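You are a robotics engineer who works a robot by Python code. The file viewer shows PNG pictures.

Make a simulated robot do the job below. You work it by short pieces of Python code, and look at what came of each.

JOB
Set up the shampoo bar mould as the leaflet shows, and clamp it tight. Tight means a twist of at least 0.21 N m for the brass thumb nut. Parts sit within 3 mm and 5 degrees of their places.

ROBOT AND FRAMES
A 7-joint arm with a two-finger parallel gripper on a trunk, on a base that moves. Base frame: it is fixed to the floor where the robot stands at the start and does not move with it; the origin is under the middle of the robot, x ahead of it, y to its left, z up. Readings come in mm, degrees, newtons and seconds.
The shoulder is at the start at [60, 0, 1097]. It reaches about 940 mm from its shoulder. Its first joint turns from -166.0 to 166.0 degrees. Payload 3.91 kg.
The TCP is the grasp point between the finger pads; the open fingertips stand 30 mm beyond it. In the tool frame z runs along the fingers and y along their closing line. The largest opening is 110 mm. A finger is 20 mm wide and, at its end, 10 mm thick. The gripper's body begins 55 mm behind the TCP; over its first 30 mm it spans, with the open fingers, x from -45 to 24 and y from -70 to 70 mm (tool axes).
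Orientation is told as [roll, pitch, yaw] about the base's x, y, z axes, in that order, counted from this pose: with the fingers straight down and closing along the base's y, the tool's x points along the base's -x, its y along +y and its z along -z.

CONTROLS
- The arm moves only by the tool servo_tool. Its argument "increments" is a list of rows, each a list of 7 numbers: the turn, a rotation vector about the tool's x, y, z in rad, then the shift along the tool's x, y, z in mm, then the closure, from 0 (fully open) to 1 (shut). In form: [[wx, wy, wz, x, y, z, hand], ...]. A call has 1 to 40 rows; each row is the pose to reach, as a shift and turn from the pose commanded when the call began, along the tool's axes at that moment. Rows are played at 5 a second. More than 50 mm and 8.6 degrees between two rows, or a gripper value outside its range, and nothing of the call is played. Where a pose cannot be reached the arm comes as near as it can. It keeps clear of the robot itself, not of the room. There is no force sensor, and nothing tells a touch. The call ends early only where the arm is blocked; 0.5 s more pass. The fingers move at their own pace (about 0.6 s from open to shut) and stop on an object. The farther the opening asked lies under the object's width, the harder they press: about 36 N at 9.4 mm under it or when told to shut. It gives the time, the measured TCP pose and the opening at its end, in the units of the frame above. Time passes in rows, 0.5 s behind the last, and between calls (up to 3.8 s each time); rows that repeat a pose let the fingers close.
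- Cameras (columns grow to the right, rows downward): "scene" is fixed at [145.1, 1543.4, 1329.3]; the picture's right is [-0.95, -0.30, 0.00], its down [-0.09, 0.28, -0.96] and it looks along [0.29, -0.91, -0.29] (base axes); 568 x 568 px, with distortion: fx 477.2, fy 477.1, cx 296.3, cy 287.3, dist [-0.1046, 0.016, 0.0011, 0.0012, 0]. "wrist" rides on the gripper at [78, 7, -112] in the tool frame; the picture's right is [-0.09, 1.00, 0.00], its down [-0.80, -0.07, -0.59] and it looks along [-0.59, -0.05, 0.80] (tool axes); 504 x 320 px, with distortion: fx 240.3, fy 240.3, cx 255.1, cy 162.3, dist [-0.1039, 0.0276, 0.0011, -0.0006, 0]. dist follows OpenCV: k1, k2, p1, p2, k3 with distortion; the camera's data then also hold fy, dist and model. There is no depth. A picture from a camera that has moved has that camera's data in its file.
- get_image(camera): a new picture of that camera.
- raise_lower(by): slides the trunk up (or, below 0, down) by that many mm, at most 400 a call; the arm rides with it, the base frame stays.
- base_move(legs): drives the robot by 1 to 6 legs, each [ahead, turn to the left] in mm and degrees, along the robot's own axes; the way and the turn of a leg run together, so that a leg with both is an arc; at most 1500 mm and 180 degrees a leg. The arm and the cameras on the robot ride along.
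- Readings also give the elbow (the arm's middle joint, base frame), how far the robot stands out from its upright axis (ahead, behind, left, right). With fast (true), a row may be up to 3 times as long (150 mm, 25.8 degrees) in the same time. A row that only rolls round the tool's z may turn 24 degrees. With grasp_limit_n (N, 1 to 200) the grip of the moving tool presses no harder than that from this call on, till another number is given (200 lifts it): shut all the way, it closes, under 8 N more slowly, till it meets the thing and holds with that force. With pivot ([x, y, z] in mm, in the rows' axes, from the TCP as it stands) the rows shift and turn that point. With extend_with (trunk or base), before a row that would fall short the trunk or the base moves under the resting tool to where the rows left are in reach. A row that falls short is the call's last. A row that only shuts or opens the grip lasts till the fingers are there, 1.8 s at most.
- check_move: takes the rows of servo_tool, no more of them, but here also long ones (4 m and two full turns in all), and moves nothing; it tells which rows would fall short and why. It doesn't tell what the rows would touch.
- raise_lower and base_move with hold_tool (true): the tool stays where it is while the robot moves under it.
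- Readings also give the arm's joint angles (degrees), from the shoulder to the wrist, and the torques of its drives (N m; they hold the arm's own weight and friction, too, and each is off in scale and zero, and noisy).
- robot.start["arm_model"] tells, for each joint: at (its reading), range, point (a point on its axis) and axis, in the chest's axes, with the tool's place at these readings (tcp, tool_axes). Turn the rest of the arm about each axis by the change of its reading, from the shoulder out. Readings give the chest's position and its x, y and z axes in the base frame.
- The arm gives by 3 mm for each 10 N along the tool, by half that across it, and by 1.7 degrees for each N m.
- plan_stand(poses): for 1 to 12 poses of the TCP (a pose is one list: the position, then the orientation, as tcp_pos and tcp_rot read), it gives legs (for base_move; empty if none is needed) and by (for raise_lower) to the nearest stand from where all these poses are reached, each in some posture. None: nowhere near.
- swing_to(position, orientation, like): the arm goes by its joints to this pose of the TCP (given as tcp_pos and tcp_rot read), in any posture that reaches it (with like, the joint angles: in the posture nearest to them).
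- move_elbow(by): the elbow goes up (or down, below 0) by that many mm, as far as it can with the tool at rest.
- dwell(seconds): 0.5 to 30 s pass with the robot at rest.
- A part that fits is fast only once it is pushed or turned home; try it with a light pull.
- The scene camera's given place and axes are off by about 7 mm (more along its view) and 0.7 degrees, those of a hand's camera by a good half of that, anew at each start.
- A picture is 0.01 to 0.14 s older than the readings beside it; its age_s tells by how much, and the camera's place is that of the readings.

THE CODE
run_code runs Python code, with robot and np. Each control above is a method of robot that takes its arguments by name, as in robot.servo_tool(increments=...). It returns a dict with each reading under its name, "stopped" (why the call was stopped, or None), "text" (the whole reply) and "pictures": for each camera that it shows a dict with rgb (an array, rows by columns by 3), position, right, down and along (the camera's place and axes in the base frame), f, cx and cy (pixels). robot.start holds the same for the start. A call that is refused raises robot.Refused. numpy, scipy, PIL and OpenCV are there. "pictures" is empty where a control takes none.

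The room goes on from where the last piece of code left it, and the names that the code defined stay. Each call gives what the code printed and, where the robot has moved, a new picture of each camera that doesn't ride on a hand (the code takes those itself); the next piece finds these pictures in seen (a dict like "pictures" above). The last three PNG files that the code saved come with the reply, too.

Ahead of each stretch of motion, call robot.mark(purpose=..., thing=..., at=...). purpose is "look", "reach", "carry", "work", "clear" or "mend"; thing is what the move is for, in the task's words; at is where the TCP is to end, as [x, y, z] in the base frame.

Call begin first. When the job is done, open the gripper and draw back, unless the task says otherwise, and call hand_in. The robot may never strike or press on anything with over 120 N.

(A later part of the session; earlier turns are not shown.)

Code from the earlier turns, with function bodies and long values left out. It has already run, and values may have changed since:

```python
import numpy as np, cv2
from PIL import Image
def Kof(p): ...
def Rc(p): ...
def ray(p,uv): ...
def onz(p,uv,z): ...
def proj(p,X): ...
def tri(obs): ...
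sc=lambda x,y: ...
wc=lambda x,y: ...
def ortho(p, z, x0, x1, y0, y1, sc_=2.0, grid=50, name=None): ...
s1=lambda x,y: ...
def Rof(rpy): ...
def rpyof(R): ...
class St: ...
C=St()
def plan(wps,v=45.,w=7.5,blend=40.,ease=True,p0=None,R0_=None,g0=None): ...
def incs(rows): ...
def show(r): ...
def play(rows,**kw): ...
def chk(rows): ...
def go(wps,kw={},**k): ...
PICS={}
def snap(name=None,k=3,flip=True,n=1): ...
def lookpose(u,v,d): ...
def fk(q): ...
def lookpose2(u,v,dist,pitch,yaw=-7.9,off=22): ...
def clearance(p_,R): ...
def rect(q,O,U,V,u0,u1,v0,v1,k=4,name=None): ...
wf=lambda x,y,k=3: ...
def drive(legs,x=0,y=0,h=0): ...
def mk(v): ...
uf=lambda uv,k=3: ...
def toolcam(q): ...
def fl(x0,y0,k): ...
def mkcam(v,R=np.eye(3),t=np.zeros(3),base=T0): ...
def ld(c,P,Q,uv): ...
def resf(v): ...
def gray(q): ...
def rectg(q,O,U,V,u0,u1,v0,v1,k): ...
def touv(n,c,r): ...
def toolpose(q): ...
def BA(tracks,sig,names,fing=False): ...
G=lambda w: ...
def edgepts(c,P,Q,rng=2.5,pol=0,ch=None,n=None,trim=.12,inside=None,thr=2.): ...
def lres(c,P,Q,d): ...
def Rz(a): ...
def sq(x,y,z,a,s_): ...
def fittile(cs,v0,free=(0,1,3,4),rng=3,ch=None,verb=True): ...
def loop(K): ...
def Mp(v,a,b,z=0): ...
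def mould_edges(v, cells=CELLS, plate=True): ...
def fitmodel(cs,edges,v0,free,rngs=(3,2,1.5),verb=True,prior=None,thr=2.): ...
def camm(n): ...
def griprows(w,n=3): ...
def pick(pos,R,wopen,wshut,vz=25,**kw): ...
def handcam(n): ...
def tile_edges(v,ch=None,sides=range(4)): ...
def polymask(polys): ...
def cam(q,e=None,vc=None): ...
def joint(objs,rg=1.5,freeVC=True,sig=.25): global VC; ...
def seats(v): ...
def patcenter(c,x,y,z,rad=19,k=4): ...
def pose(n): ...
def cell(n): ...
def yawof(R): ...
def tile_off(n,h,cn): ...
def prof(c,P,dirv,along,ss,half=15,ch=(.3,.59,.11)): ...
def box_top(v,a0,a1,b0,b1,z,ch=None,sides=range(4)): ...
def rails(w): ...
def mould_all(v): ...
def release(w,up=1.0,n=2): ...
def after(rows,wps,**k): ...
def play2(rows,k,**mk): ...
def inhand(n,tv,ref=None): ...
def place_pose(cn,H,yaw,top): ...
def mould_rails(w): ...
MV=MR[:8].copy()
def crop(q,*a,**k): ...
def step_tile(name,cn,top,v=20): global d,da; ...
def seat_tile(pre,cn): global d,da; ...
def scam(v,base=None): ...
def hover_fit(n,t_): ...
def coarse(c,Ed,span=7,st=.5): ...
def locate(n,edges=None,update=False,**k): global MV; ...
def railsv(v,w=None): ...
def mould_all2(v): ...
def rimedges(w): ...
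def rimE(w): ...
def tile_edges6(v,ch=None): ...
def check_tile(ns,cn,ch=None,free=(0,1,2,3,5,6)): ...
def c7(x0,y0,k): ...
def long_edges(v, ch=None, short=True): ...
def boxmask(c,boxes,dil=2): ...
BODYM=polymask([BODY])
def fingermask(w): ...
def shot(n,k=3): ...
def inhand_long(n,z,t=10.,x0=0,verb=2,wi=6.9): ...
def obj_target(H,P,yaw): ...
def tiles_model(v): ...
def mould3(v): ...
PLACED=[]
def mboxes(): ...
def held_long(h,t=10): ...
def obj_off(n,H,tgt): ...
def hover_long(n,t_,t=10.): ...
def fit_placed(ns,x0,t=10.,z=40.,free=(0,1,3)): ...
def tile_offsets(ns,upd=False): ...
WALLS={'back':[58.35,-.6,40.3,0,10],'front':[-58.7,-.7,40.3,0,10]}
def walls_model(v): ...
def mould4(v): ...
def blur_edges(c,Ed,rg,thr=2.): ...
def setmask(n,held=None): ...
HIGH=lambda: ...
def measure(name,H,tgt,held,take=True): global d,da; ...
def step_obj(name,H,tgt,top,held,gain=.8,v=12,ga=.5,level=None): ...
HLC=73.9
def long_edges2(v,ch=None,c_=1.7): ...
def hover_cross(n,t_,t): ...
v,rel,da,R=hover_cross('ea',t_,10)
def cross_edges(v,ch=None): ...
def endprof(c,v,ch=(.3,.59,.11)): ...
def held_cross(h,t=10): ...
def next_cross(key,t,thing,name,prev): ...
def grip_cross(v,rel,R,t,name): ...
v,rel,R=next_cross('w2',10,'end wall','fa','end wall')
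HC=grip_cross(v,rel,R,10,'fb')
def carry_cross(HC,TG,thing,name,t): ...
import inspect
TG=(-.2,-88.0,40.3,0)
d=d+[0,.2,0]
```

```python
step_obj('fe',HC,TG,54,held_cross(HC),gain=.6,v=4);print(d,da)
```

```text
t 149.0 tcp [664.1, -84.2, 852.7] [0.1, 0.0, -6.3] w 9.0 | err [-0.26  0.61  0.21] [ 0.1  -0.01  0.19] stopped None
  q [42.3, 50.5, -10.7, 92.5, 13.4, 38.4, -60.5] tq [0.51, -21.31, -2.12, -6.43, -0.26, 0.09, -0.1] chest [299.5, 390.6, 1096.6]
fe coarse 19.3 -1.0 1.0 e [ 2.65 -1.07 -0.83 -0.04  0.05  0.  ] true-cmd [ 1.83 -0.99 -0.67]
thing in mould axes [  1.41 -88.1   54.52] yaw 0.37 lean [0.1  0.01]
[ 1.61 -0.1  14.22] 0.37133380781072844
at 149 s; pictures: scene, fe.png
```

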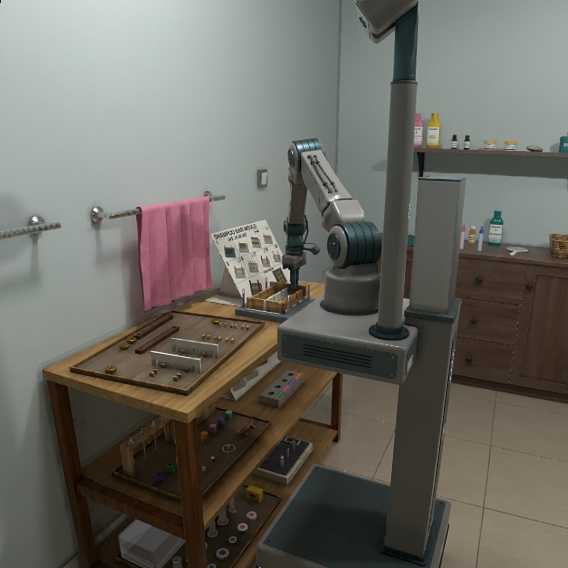

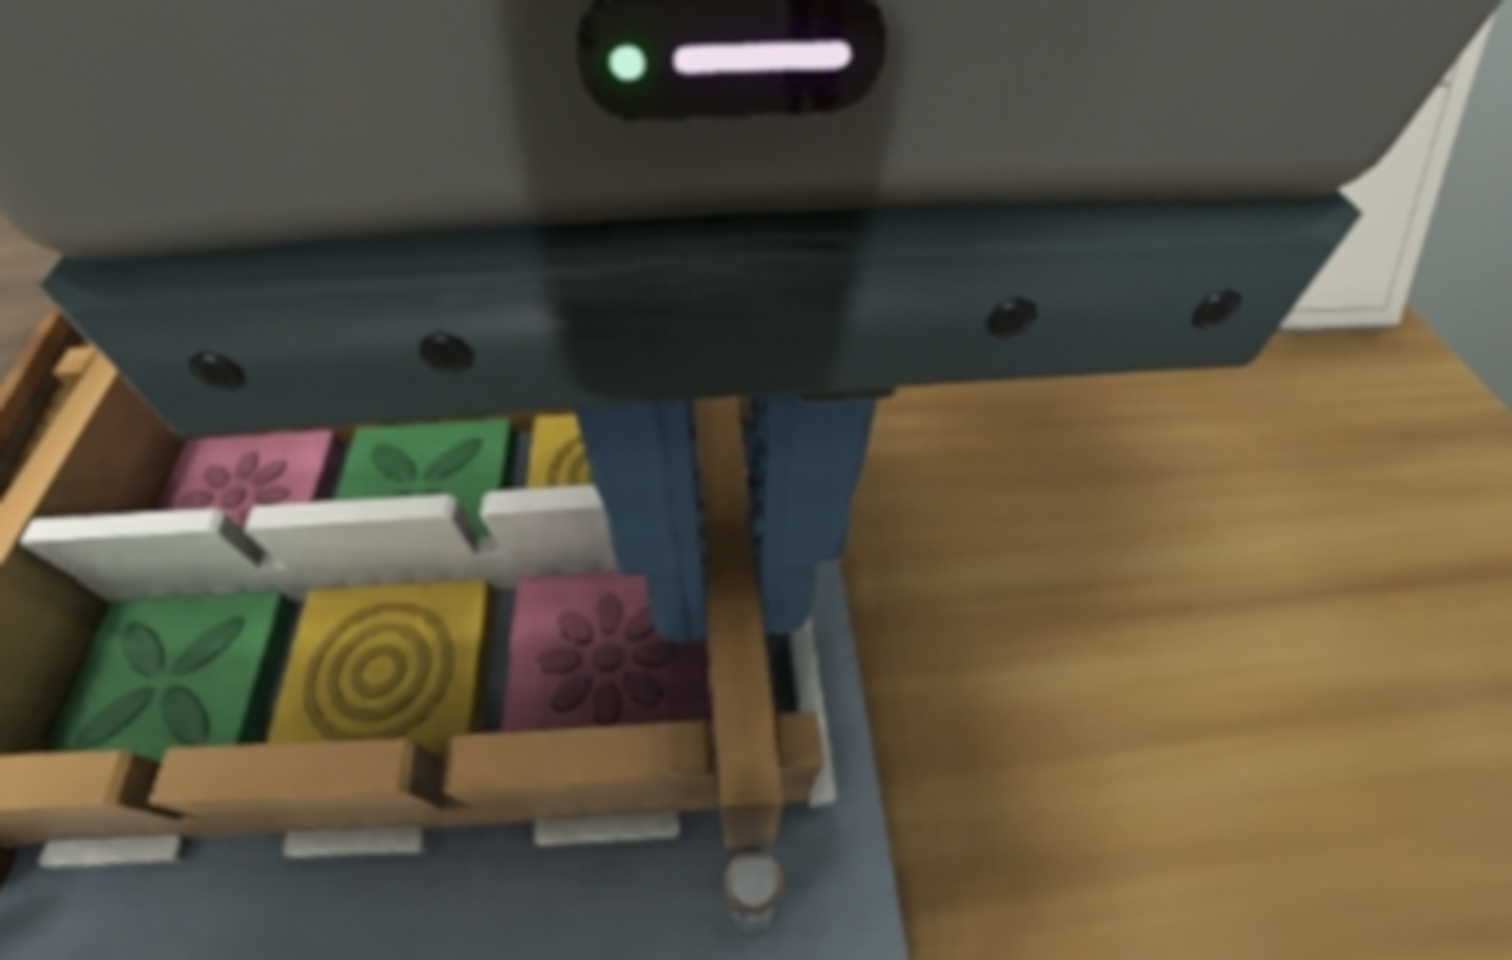

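```python
robot.mark(purpose='work',thing='end wall',at=(C.p-[0,0,15]).tolist())
step_obj('ff',HC,TG,39.2,held_cross(HC),gain=.3,v=5);print(d,da)
```

```text
t 150.2 tcp [663.5, -84.7, 836.9] [0.1, -0.1, -6.3] w 9.0 | err [-0.4  -0.07 -0.27] [ 0.09 -0.11  0.38] stopped None
  q [42.7, 52.1, -10.2, 92.2, 13.7, 36.9, -60.8] tq [1.8, -21.66, -2.44, -5.02, -0.38, 0.22, -0.06] chest [299.7, 390.5, 1096.6]
ff coarse 19.2 0.0 0.5 e [ 1.18 -0.7   0.3  -0.05  0.1   0.07] true-cmd [ 1.05 -1.15 -0.05]
thing in mould axes [  0.2  -88.19  39.88] yaw 0.45 lean [-0.02  0.01]
[ 0.4  -0.19 -0.42] 0.4477967180790472
at 150 s; pictures: scene, ff.png
```

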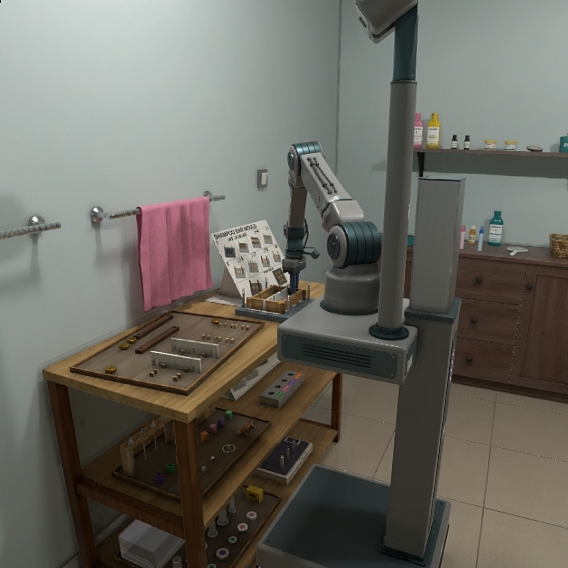

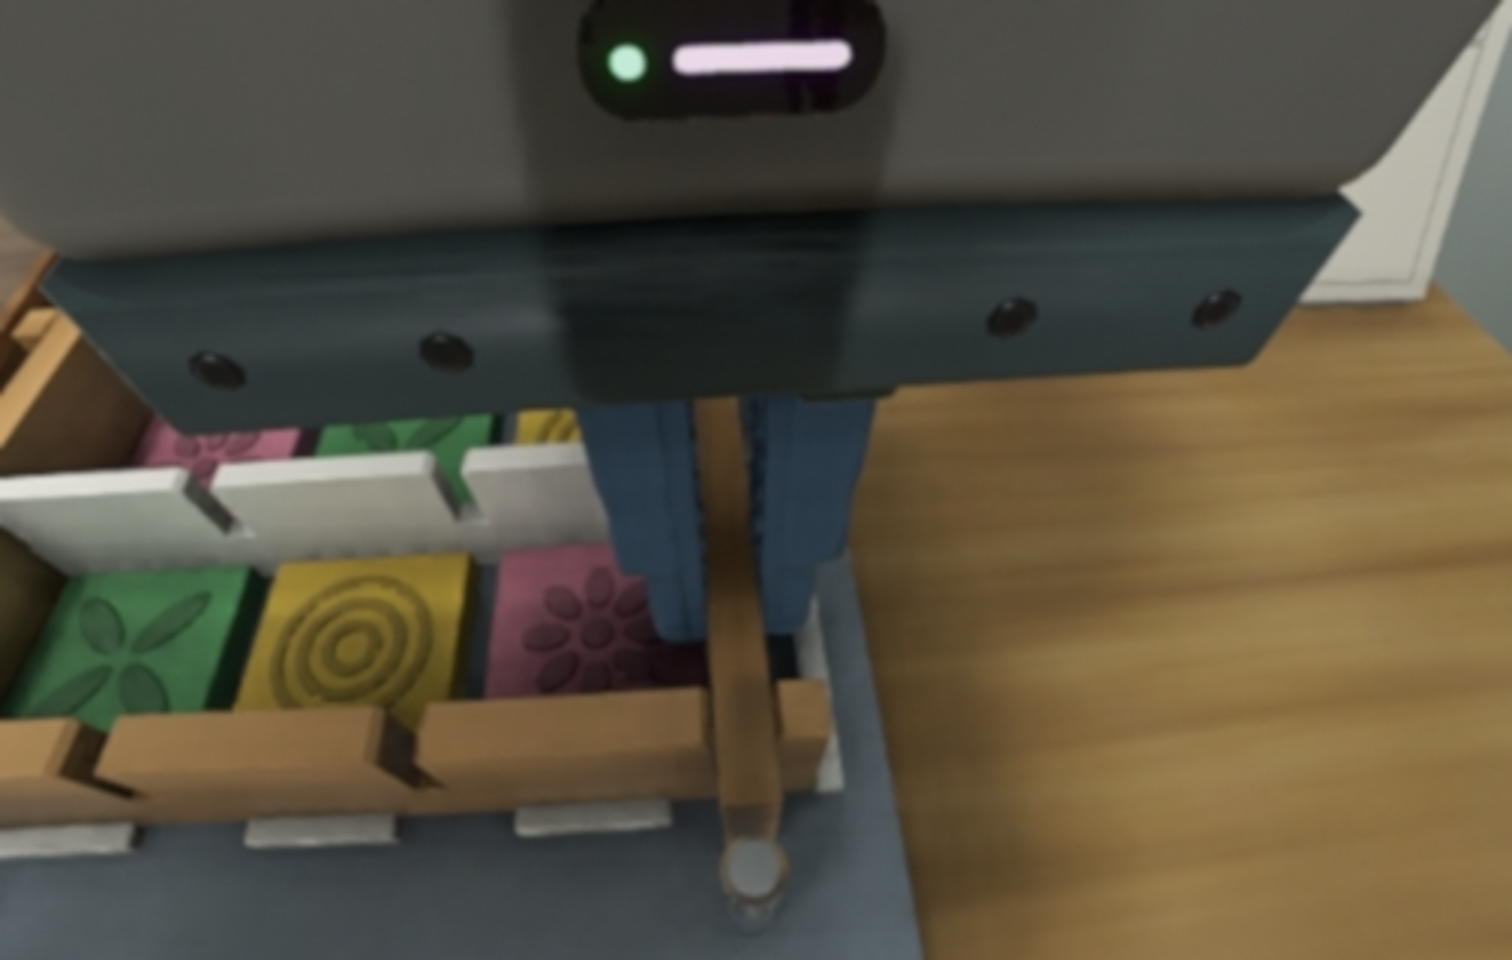

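```python
PLACED.append(((0,-88,20),(74,5,20)))
src=inspect.getsource(next_cross).replace("def next_cross(key,t,thing,name,prev):","def next_cross(key,t,thing,name,prev,lift=1.8):").replace("C.p+[0,0,1.8]","C.p+[0,0,lift]")
exec(src)
v,rel,R=next_cross('d1',6,'cross divider','ga','end wall',lift=.4)
```

```text
t 154.8 tcp [755.5, 462.4, 851.5] [-0.2, 0.1, -1.0] w 21.6 | err [-0.1   0.83  1.5 ] [-0.2   0.1  -0.45] stopped None
  q [-26.1, 37.5, -8.9, 124.7, 16.5, 19.0, -2.9] tq [0.79, -16.71, -0.59, -3.84, 0.01, -0.04, -0.2] chest [299.7, 390.7, 1097.0]
fit [783.3  462.1  806.3   -0.7    6.45  73.9 ] mad 0.1 106
[(0, 0, 53, 0.02), (0, 1, 53, 0.01)]
[ 27.72   1.23 -45.11] 0.3215845709620677
at 155 s; pictures: scene, ga.png
```

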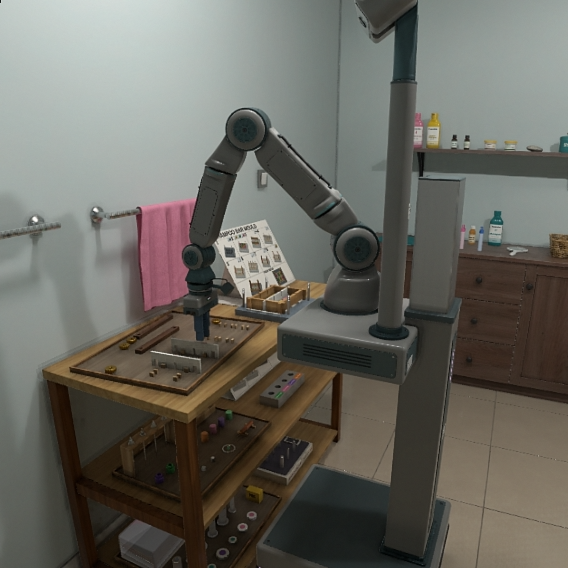

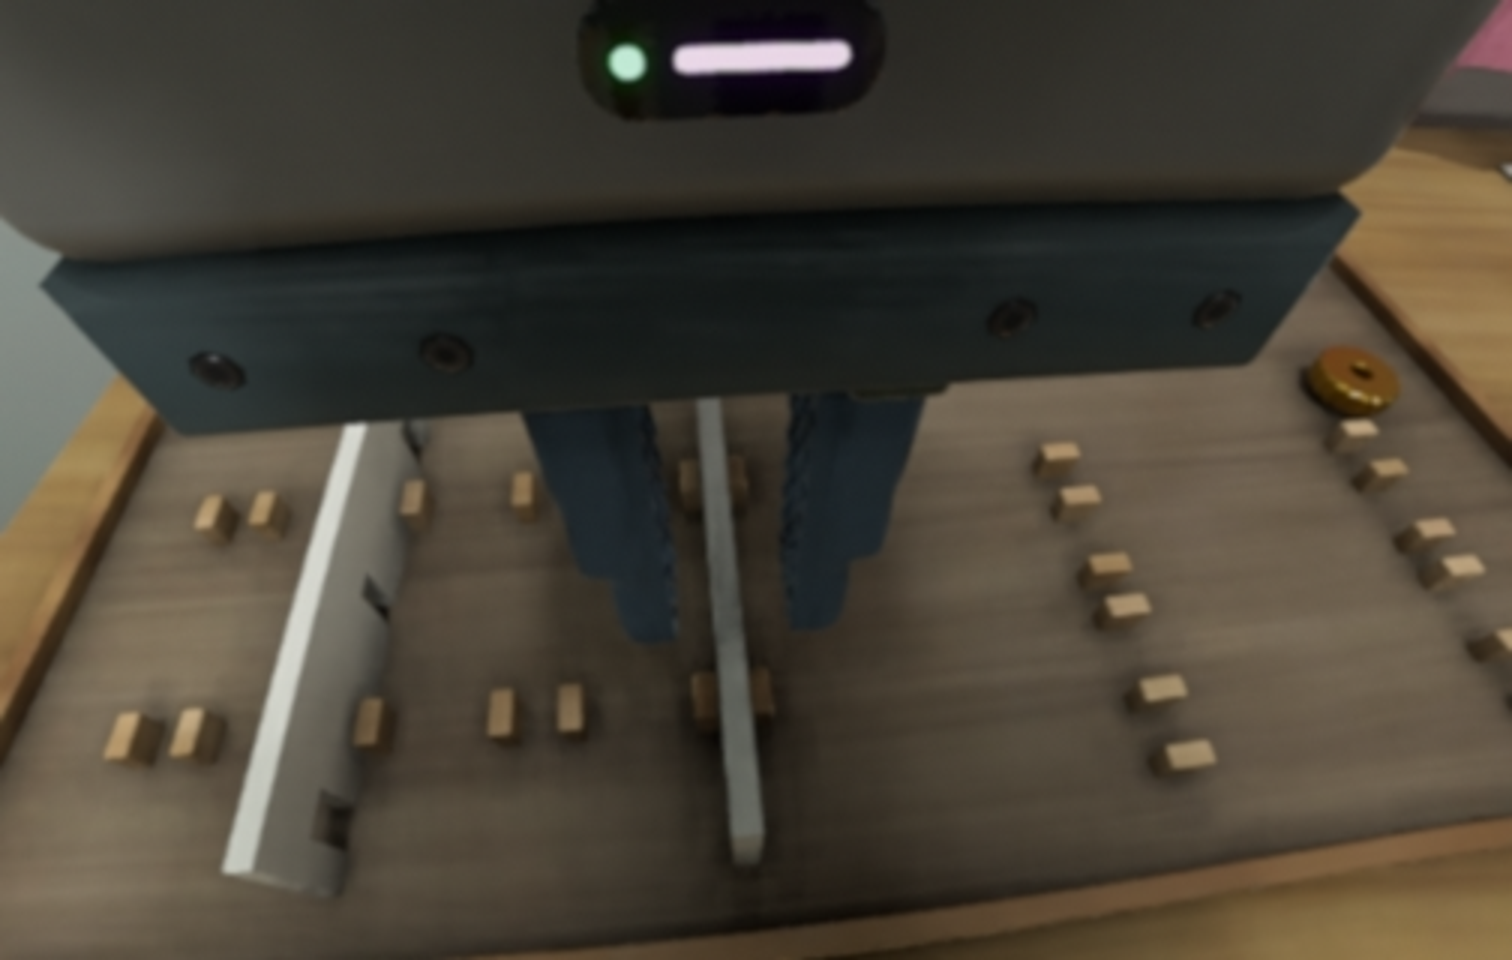

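```python
HC=grip_cross(v,rel,R,6,'gb');print(HC)
```

```text
t 156.7 tcp [753.8, 461.8, 820.4] [-0.2, 0.0, -0.5] w 4.7 | err [-1.95 -0.48  0.51] [-0.2   0.    0.05] stopped None
  q [-24.5, 42.0, -6.8, 123.9, 17.2, 15.1, -3.9] tq [0.59, -16.34, -0.47, -3.65, -0.06, 0.0, -0.13] chest [299.5, 390.8, 1097.0]
kin [ 28.94   0.81 -14.44]
fit [ 28.94  -0.33 -14.44  -0.54   5.55  73.9 ] mad 0.28 75
[(0, 0, 38, 0.02), (0, 1, 37, 0.0)]
[-9.  -8.5 -8.  -7.5 -7.  -6.5 -6.  -5.5 -5.  -4.5 -4.  -3.5 -3.  -2.5 -2.  -1.5 -1.  -0.5  0.   0.5  1.   1.5  2.   2.5  3.   3.5  4.   4.5  5. ]
[29. 28. 26. 25. 25. 26. 31. 39. 46. 53. 61. 69. 75. 78. 82. 86. 88. 90. 92. 97. 98. 97. 97. 96. 95. 94. 93. 94. 94.]
[-0.9 -1.4 -1.5 -0.7  0.2  2.9  6.6  7.8  7.2  7.4  7.8  6.7  4.6  3.6  3.7  3.2  2.   1.9  3.6  3.1  0.3 -0.9 -0.7 -1.  -1.  -0.6 -0.1  0.3  0.2]
[ 28.94  -0.33 -14.44  -0.54   5.55  73.9 ]
at 157 s; pictures: scene, gb.png, c.png
```

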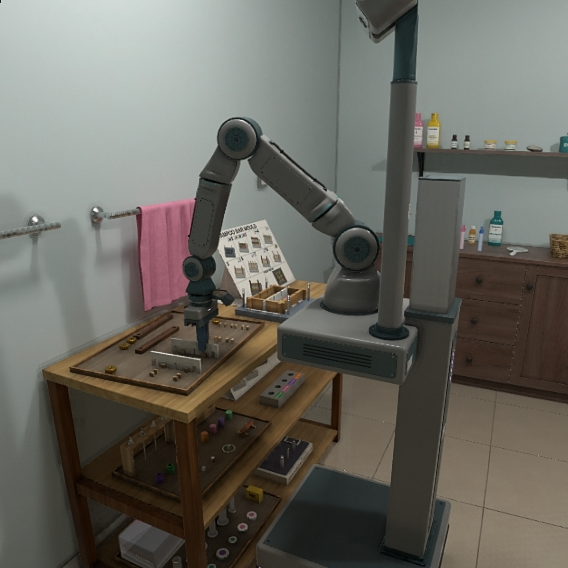

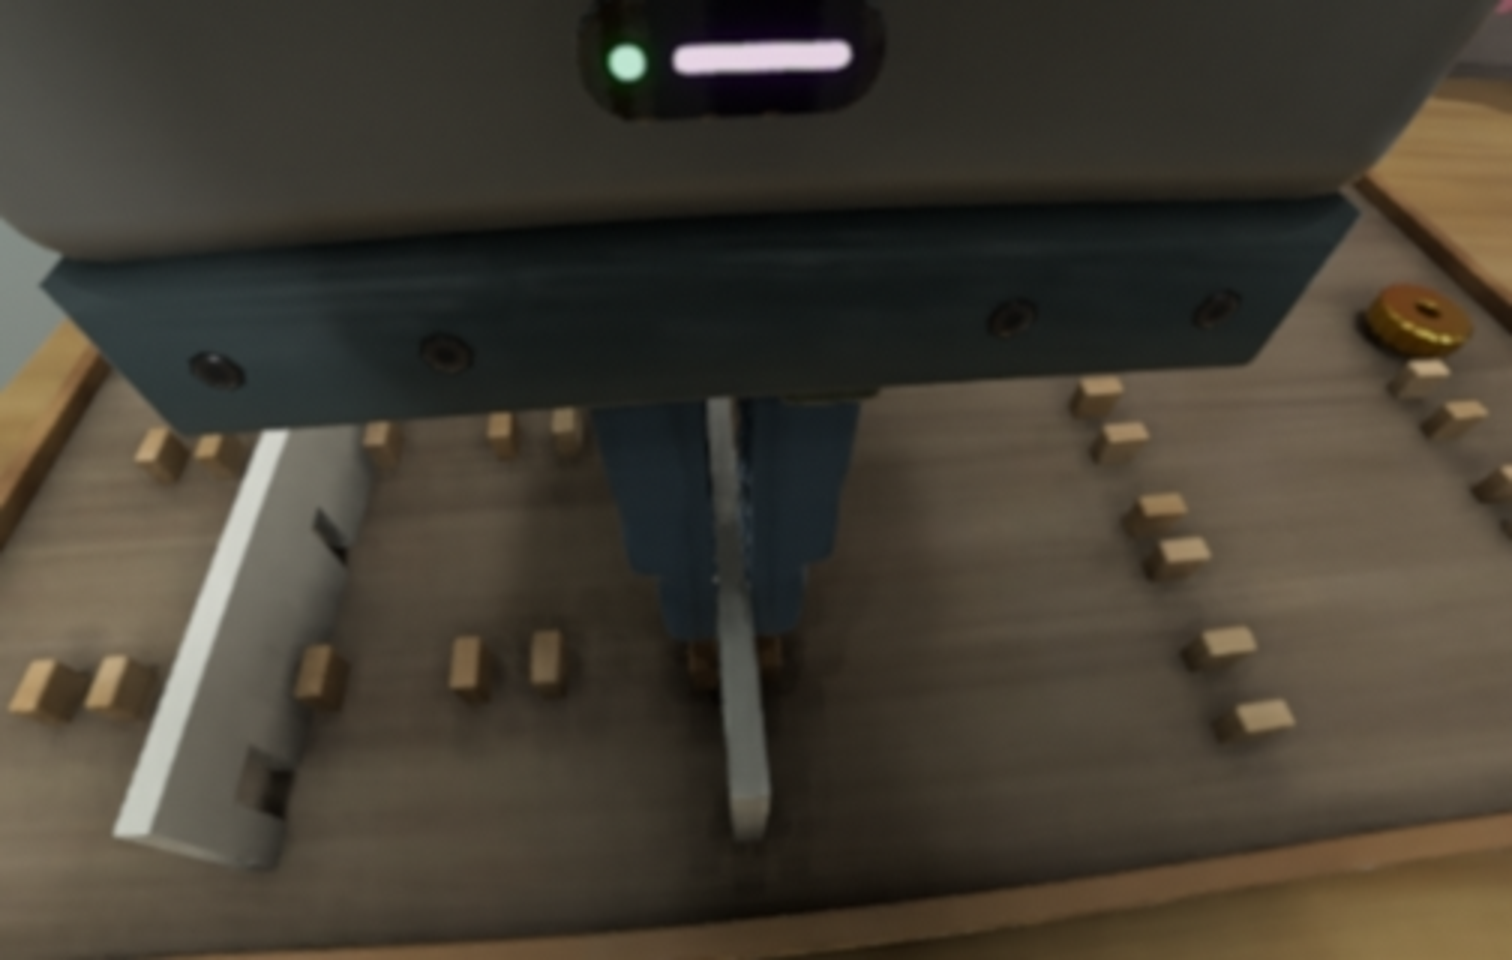

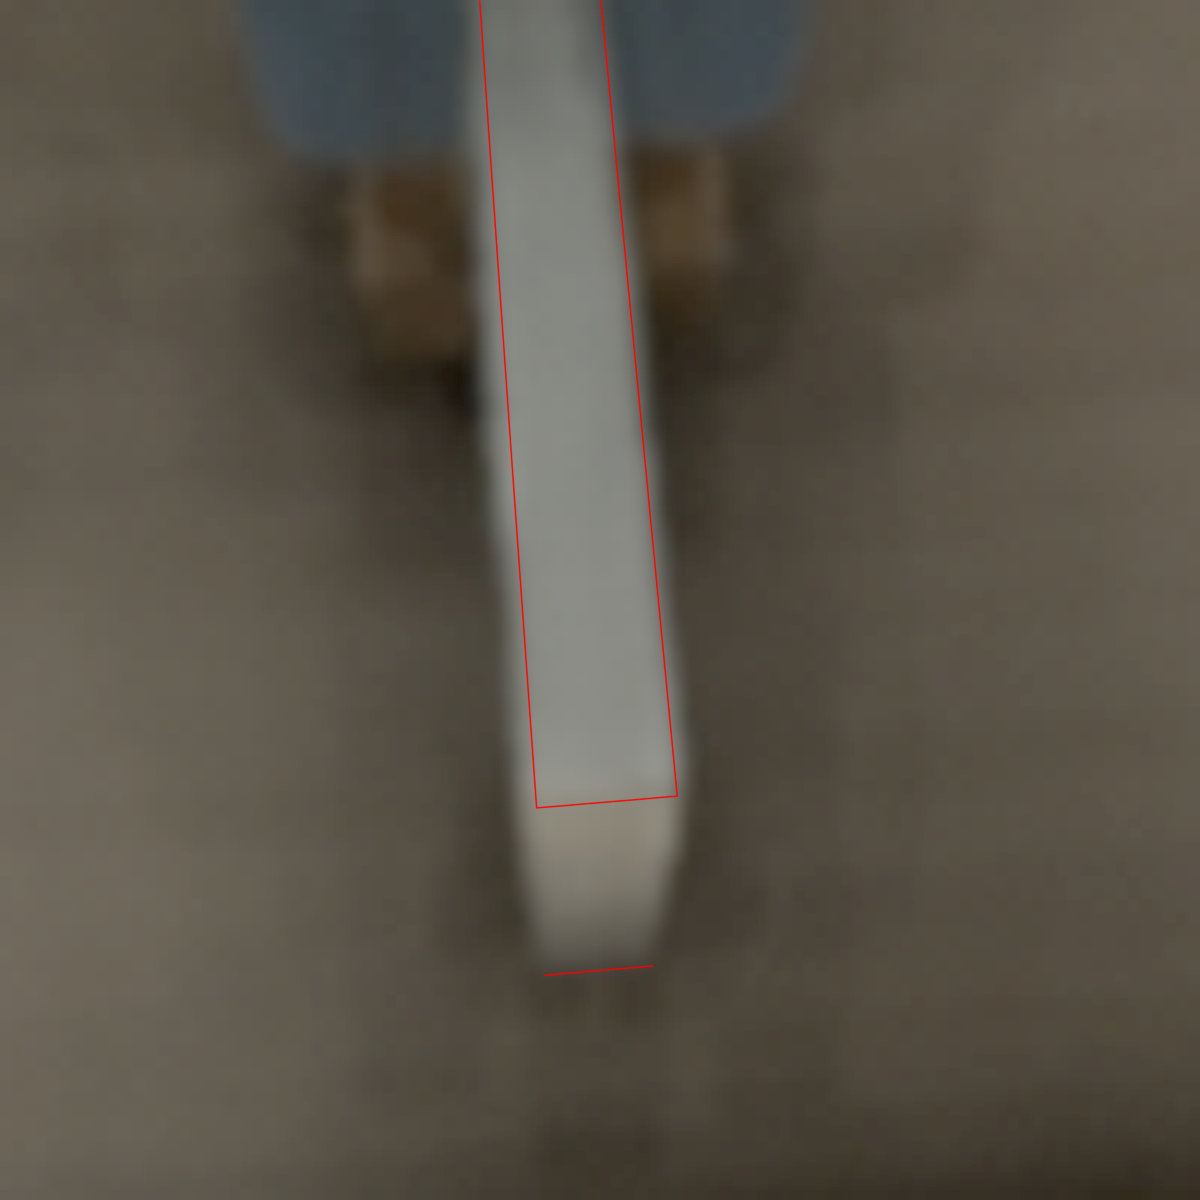

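```python
HC=np.array([29.2,.2,-14.44,-.1,6.1,73.9]);TG=(-.2,-29.1,40.3,0)
h=carry_cross(HC,TG,'cross divider','gc',6);print(d,da)
```

```text
[671.19 -27.11 879.39] [ 0.    0.   -6.77]
t 160.8 tcp [671.5, -24.4, 878.6] [-0.1, 0.0, -6.4] w 4.7 | err [ 0.31  2.71 -0.79] [-0.1   0.01  0.37] stopped None
  q [35.3, 43.3, -13.3, 103.0, 15.7, 35.4, -58.6] tq [0.67, -19.65, -1.26, -5.89, 0.0, -0.08, -0.11] chest [299.6, 390.2, 1097.1]
gc coarse 13.3 -0.5 1.0 e [ 0.45 -1.04 -0.3   0.03  0.07  0.04] true-cmd [ 0.8   1.02 -0.3 ]
thing in mould axes [  0.48 -28.12  83.64] yaw 0.35 lean [0.1  0.04]
fit [ 29.2   -0.33 -14.44  -1.1    5.18  73.9 ] mad 0.28 75
[(0, 0, 39, 0.02), (0, 1, 36, 0.03)]
[-9.  -8.5 -8.  -7.5 -7.  -6.5 -6.  -5.5 -5.  -4.5 -4.  -3.5 -3.  -2.5 -2.  -1.5 -1.  -0.5  0.   0.5  1.   1.5  2.   2.5  3.   3.5  4.   4.5  5. ]
[ 67.  66.  65.  64.  66.  85. 122. 145. 150. 151. 150. 151. 153. 154. 154. 154. 153. 155. 165. 173. 171. 170. 170. 169. 169. 169. 170. 169. 169.]
[-1.3 -1.2 -1.   0.6 10.5 28.  30.4 14.3  2.6  0.1  0.2  1.   1.5  1.  -0.  -0.6  0.5  5.6  8.8  3.3 -1.5 -0.8 -0.2 -0.2  0.   0.2 -0.  -0.5 -0.7]
front [-58.73  -0.7   40.3 ] -0.06
white [ 0.03 -0.27 40.3 ] 0.0
back need at least one array to concatenate
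[ 0.68  0.98 43.34] 0.34837216826352346
at 161 s; pictures: scene, gc.png
```

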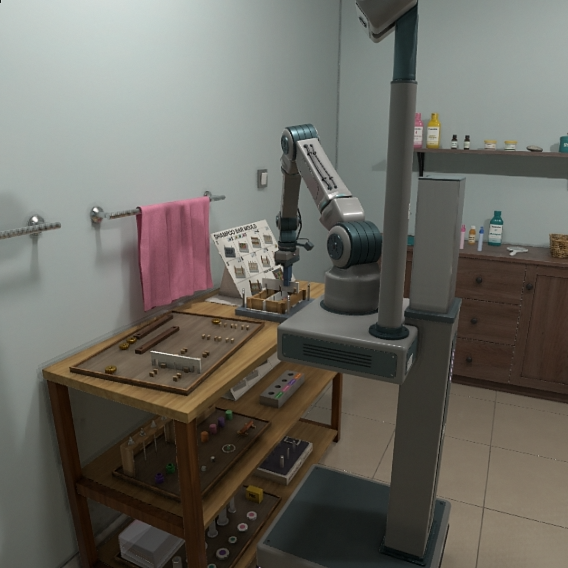

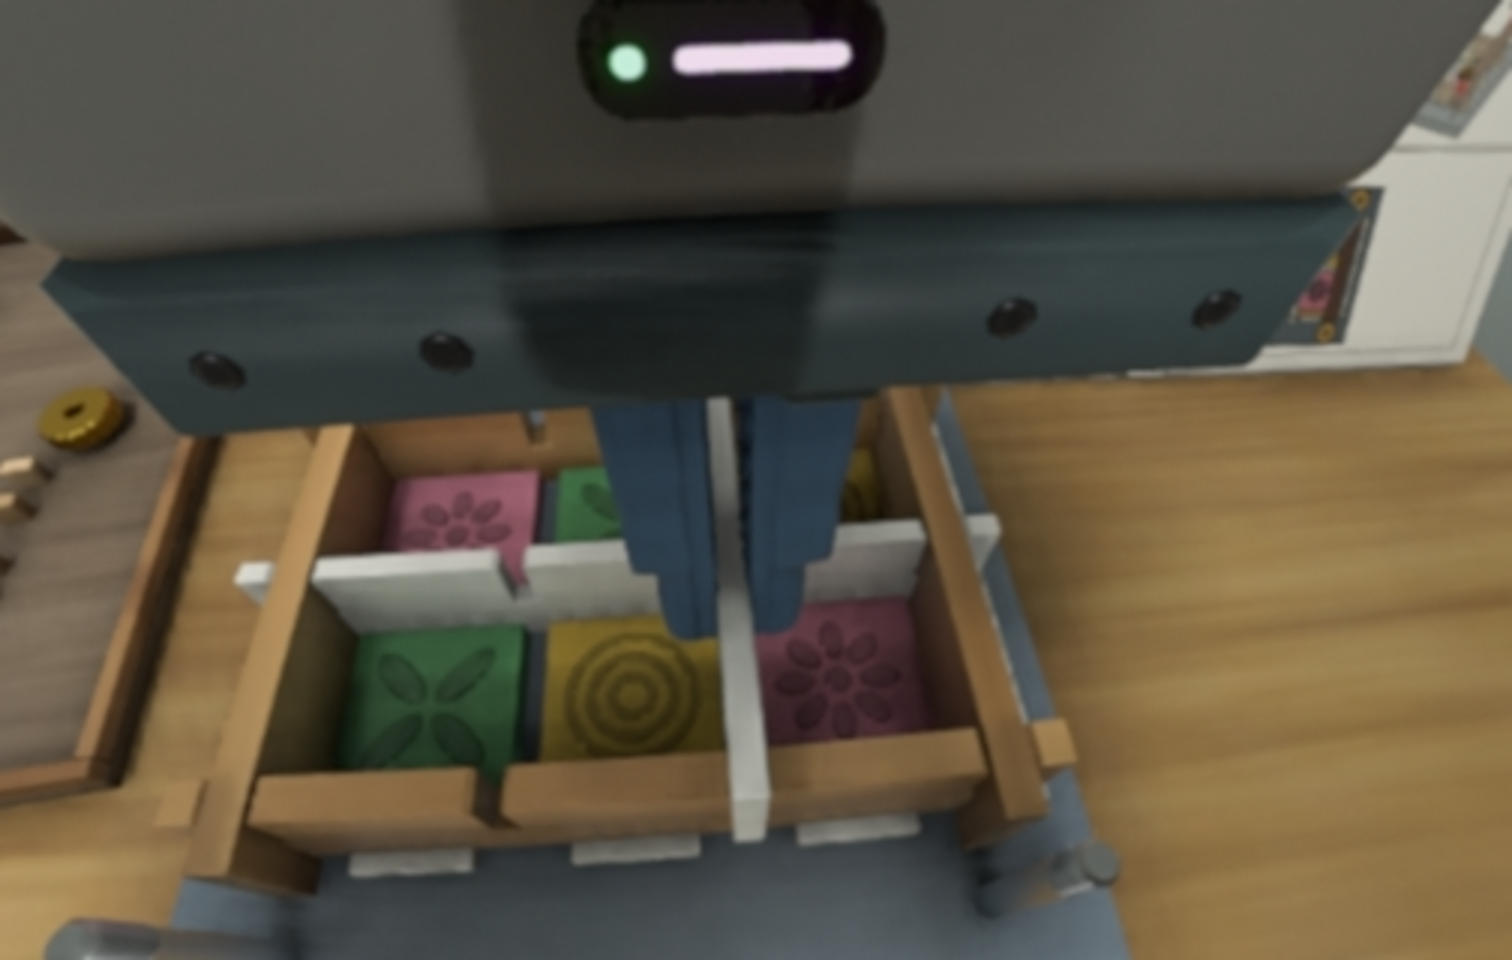

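```python
def latprof(name,h,xs=(-38,-30,-22)):
    hc=handcam(name);ss=np.arange(-6,6.1,.25)
    for x in xs:
        pr=prof(hc,[x,0,h[2]],[0,1,0],[1,0,0],ss,3,(0,0,1));g=np.gradient(pr)
        i,j=np.argmax(g),np.argmin(g)
        def cen(i,s):
            a=slice(max(i-4,0),i+5);w=np.clip(g[a]*s,0,None);return (w*ss[a]).sum()/w.sum()
        print(x,cen(i,1).round(2),cen(j,-1).round(2),'centre',((cen(i,1)+cen(j,-1))/2).round(2))
latprof('gc',HC,(-40,-34,-28,-22,20,30))
hc=handcam('gc');crop('gc',600,380,900,900,6,'c.png',[e[:2] for e in cross_edges(HC)],c=hc,gam=.8)
```

```text
-40 -2.59 3.44 centre 0.43
-34 -2.74 3.51 centre 0.38
-28 -2.73 3.51 centre 0.39
-22 -2.65 3.45 centre 0.4
20 -2.74 2.34 centre -0.2
30 -2.77 2.3 centre -0.23
at 161 s; pictures: c.png
```

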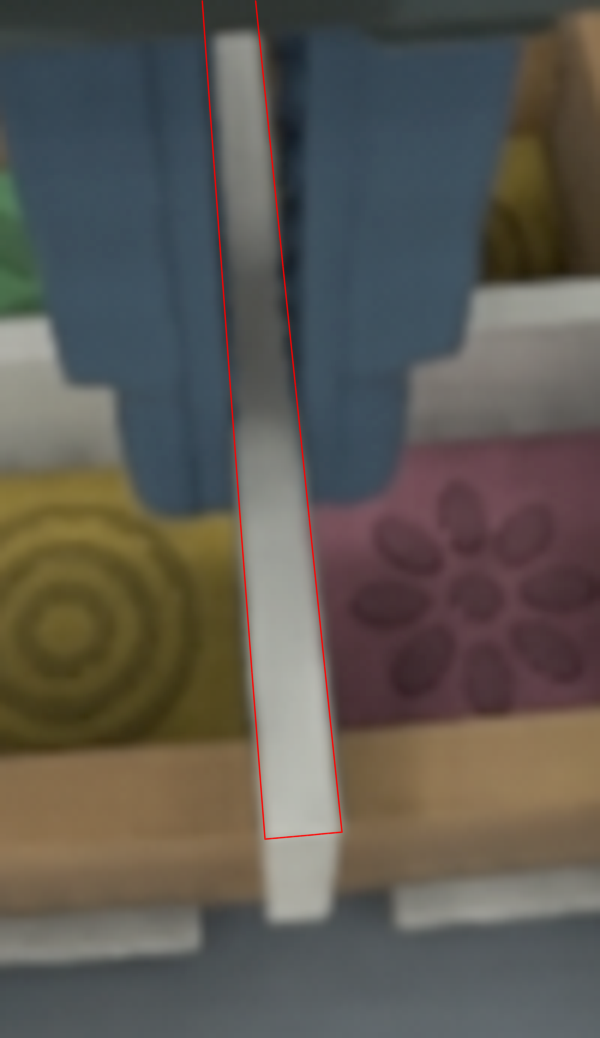

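```python
HC[1]=.27;d,da=obj_off('gc',HC,TG)
step_obj('gd',HC,TG,63.5,held_cross(HC,6),gain=.8);print(d,da)
```

```text
thing in mould axes [  0.48 -28.05  83.64] yaw 0.35 lean [0.1  0.04]
t 161.9 tcp [668.9, -27.6, 859.8] [0.0, 0.0, -7.2] w 4.7 | err [-1.66  0.19  0.56] [ 0.    0.   -0.25] stopped None
  q [36.2, 45.6, -12.6, 102.7, 16.4, 33.4, -58.9] tq [1.28, -19.9, -1.14, -5.43, -0.04, -0.07, -0.1] chest [299.5, 390.2, 1097.1]
gd coarse 15.1 -1.5 0.0 e [ 2.46  0.01 -0.44 -0.05  0.13  0.1 ] true-cmd [ 0.83 -0.28 -0.02]
thing in mould axes [  0.12 -30.44  63.79] yaw -0.28 lean [0.1  0.15]
[ 0.32 -1.34 23.49] -0.28066396860567977
at 162 s; pictures: scene, gd.png
```

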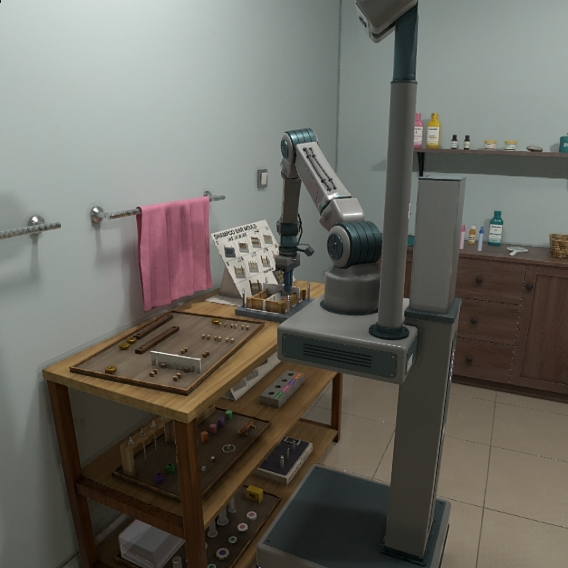

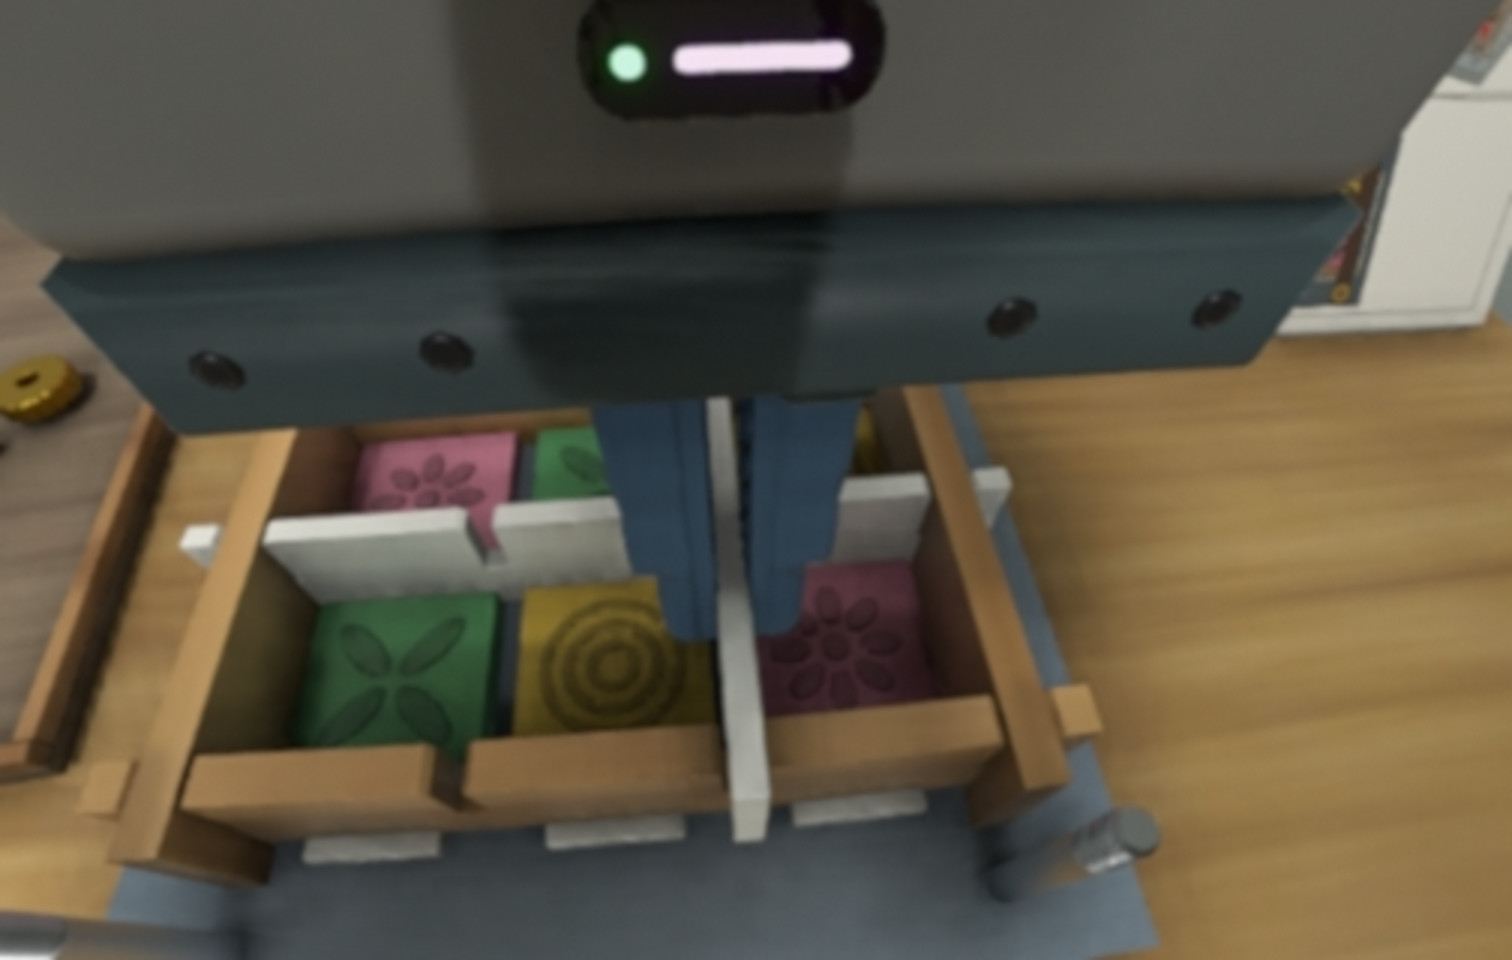

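```python
step_obj('ge',HC,TG,61.8,held_cross(HC,6),gain=.8,v=4);print(d,da)
```

```text
t 162.8 tcp [670.5, -27.1, 858.0] [0.0, 0.0, -7.2] w 4.7 | err [ 0.07 -0.33  0.75] [ 0.    0.   -0.39] stopped None
  q [36.2, 45.7, -12.5, 102.8, 16.4, 33.2, -58.9] tq [0.27, -19.21, -1.78, -6.13, -0.13, 0.11, -0.07] chest [299.5, 390.2, 1097.1]
ge coarse 14.8 1.0 0.5 e [ 0.11 -0.89 -0.33 -0.05 -0.04  0.09] true-cmd [-0.21 -0.57  1.05]
thing in mould axes [ -1.1  -29.85  62.93] yaw -0.31 lean [-0.03  0.08]
[-0.9  -0.75 22.63] -0.30546131709084534
at 163 s; pictures: scene, ge.png
```

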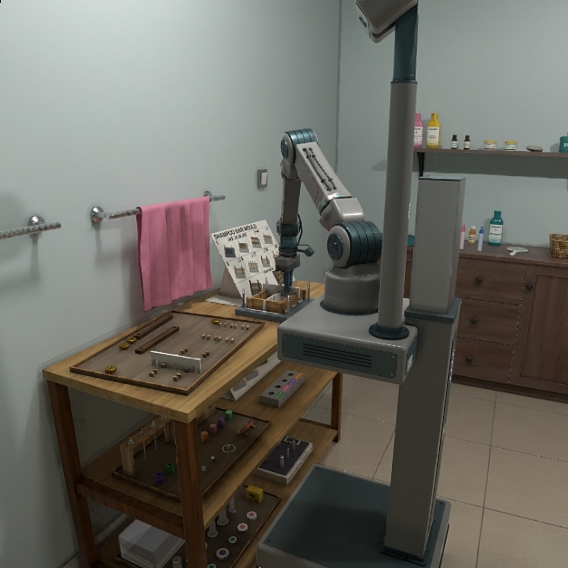

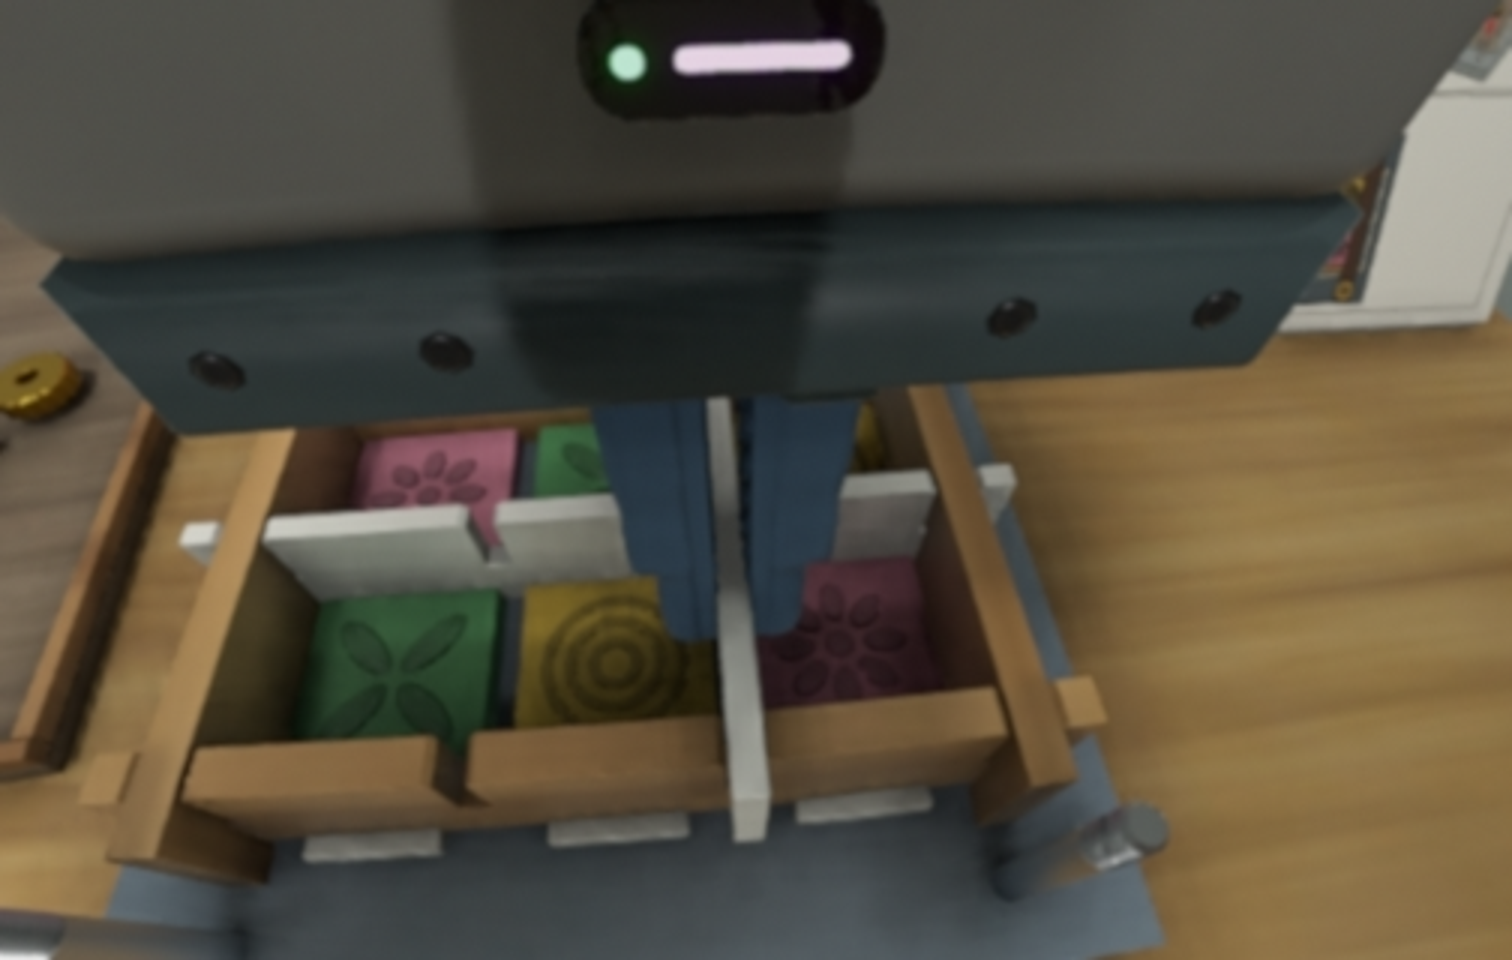

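```python
def walls(name):
    for k,x0,t_ in(('front',-59,10),('white',0,6)):
        try:
            c=cam(name);c['mask']=PICS[name]['mask_hi'];P=Mp(MV,x0,-.5,40.3)
            v=fitmodel([c],long_edges2,[*P,MV[3],t_+.2,102,6.9,86.8,10.9],(0,1,3),verb=0,thr=3,rngs=(3,2,1.5));print(name,k,Rz(-MV[3])@(v[:3]-MV[:3]),round(v[3]-MV[3],2))
        except Exception as e_: print(k,e_)
for n in ('fc','fd','fe','ff','gc','gd','ge'): walls(n)
a=Image.open('gd.png').crop((560,600,1200,900)).resize((1280,600),Image.BICUBIC);b=Image.open('ge.png').crop((560,600,1200,900)).resize((1280,600),Image.BICUBIC)
im=Image.new('RGB',(1280,1200));im.paste(a,(0,0));im.paste(b,(0,600));im.save('c.png')
```

```text
fc front [-58.69  -0.61  40.3 ] 0.28
fc white [ 0.08 -0.61 40.3 ] 0.21
fd front [-58.68  -0.19  40.3 ] 0.31
fd white [-0.08 -0.08 40.3 ] 0.11
fe front [-58.72  -0.65  40.3 ] -0.01
fe white [ 0.01 -0.19 40.3 ] -0.01
ff front [-58.7   -0.78  40.3 ] -0.07
ff white [ 0.01 -0.19 40.3 ] -0.1
gc front [-58.73  -0.7   40.3 ] -0.06
gc white [ 0.03 -0.27 40.3 ] 0.0
gd front [-58.77  -0.59  40.3 ] -0.06
gd white [ 0.15 -0.13 40.3 ] -0.0
ge front [-58.63  -0.64  40.3 ] -0.07
ge white [-0.73 -0.2  40.3 ] -0.03
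at 163 s; pictures: c.png
```

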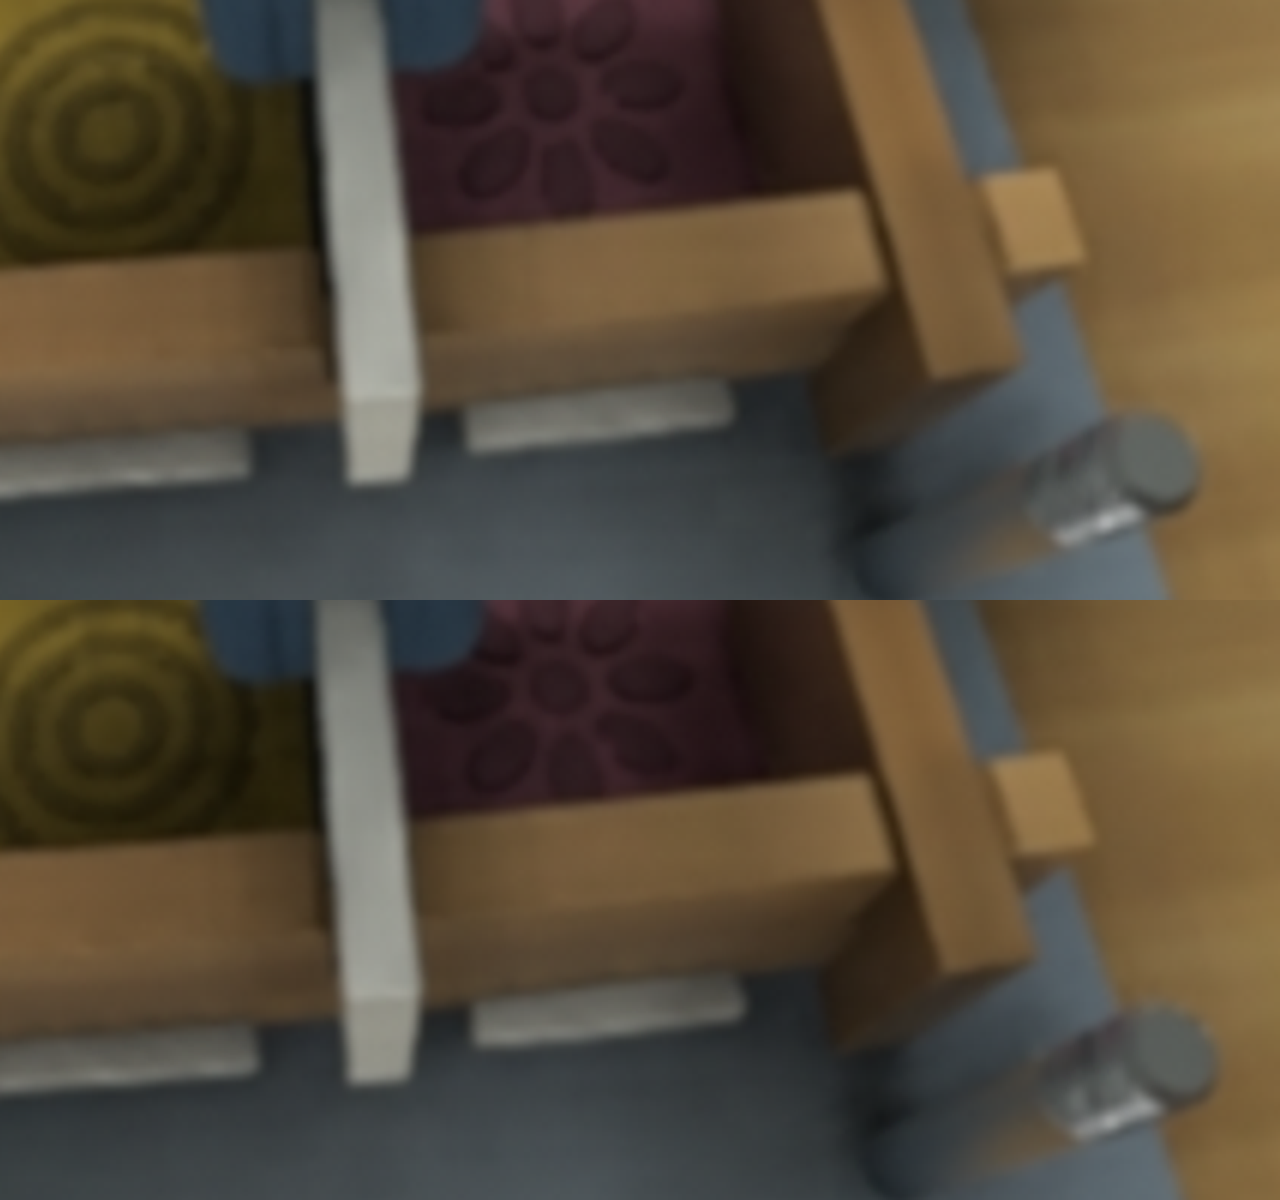

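```python
W0=dict(WALLS)
WALLS.pop('front')
for n in ('gc','gd','ge'):
    locate(n,mould4);obj_off(n,HC,TG);walls(n)
hc=handcam('ge')
P=Mp(MV,-58.7,-.6,40.3)
crop('ge',560,600,1200,900,6,'c.png',[e[:2] for e in long_edges2([*P,MV[3],10.2,102,6.9,86.8,10.9])+long_edges2([*(P-[0,0,40.3]),MV[3],10.2,102,6.9,86.8,10.9])],gam=.7)
```

```text
gc coarse 13.3 -0.5 1.0 e [ 0.22 -1.09 -0.14  0.02  0.03  0.01] true-cmd [ 1.34  0.63 21.99]
thing in mould axes [  0.27 -28.14  83.82] yaw 0.31 lean [0.06 0.04]
gc front [-58.85  -0.74  40.3 ] -0.09
gc white [-0.02 -0.34 40.3 ] -0.03
gd coarse 15.1 -1.5 0.0 e [ 1.83 -0.04 -0.06 -0.04  0.02  0.04] true-cmd [ 0.34 -1.34  2.36]
thing in mould axes [ -0.47 -30.58  64.23] yaw -0.34 lean [-0.01  0.12]
gd front [-59.19  -0.6   40.3 ] -0.12
gd white [-0.07 -0.12 40.3 ] -0.08
ge coarse 14.8 1.0 0.5 e [-0.54 -1.32  1.48 -0.03  0.01  0.05] true-cmd [-0.87 -0.99  2.87]
thing in mould axes [ -1.72 -30.37  64.72] yaw -0.35 lean [0.03 0.07]
ge front [-58.68  -0.42  40.3 ] -0.12
ge white [-0.1   0.01 40.3 ] -0.1
at 163 s; pictures: c.png
```

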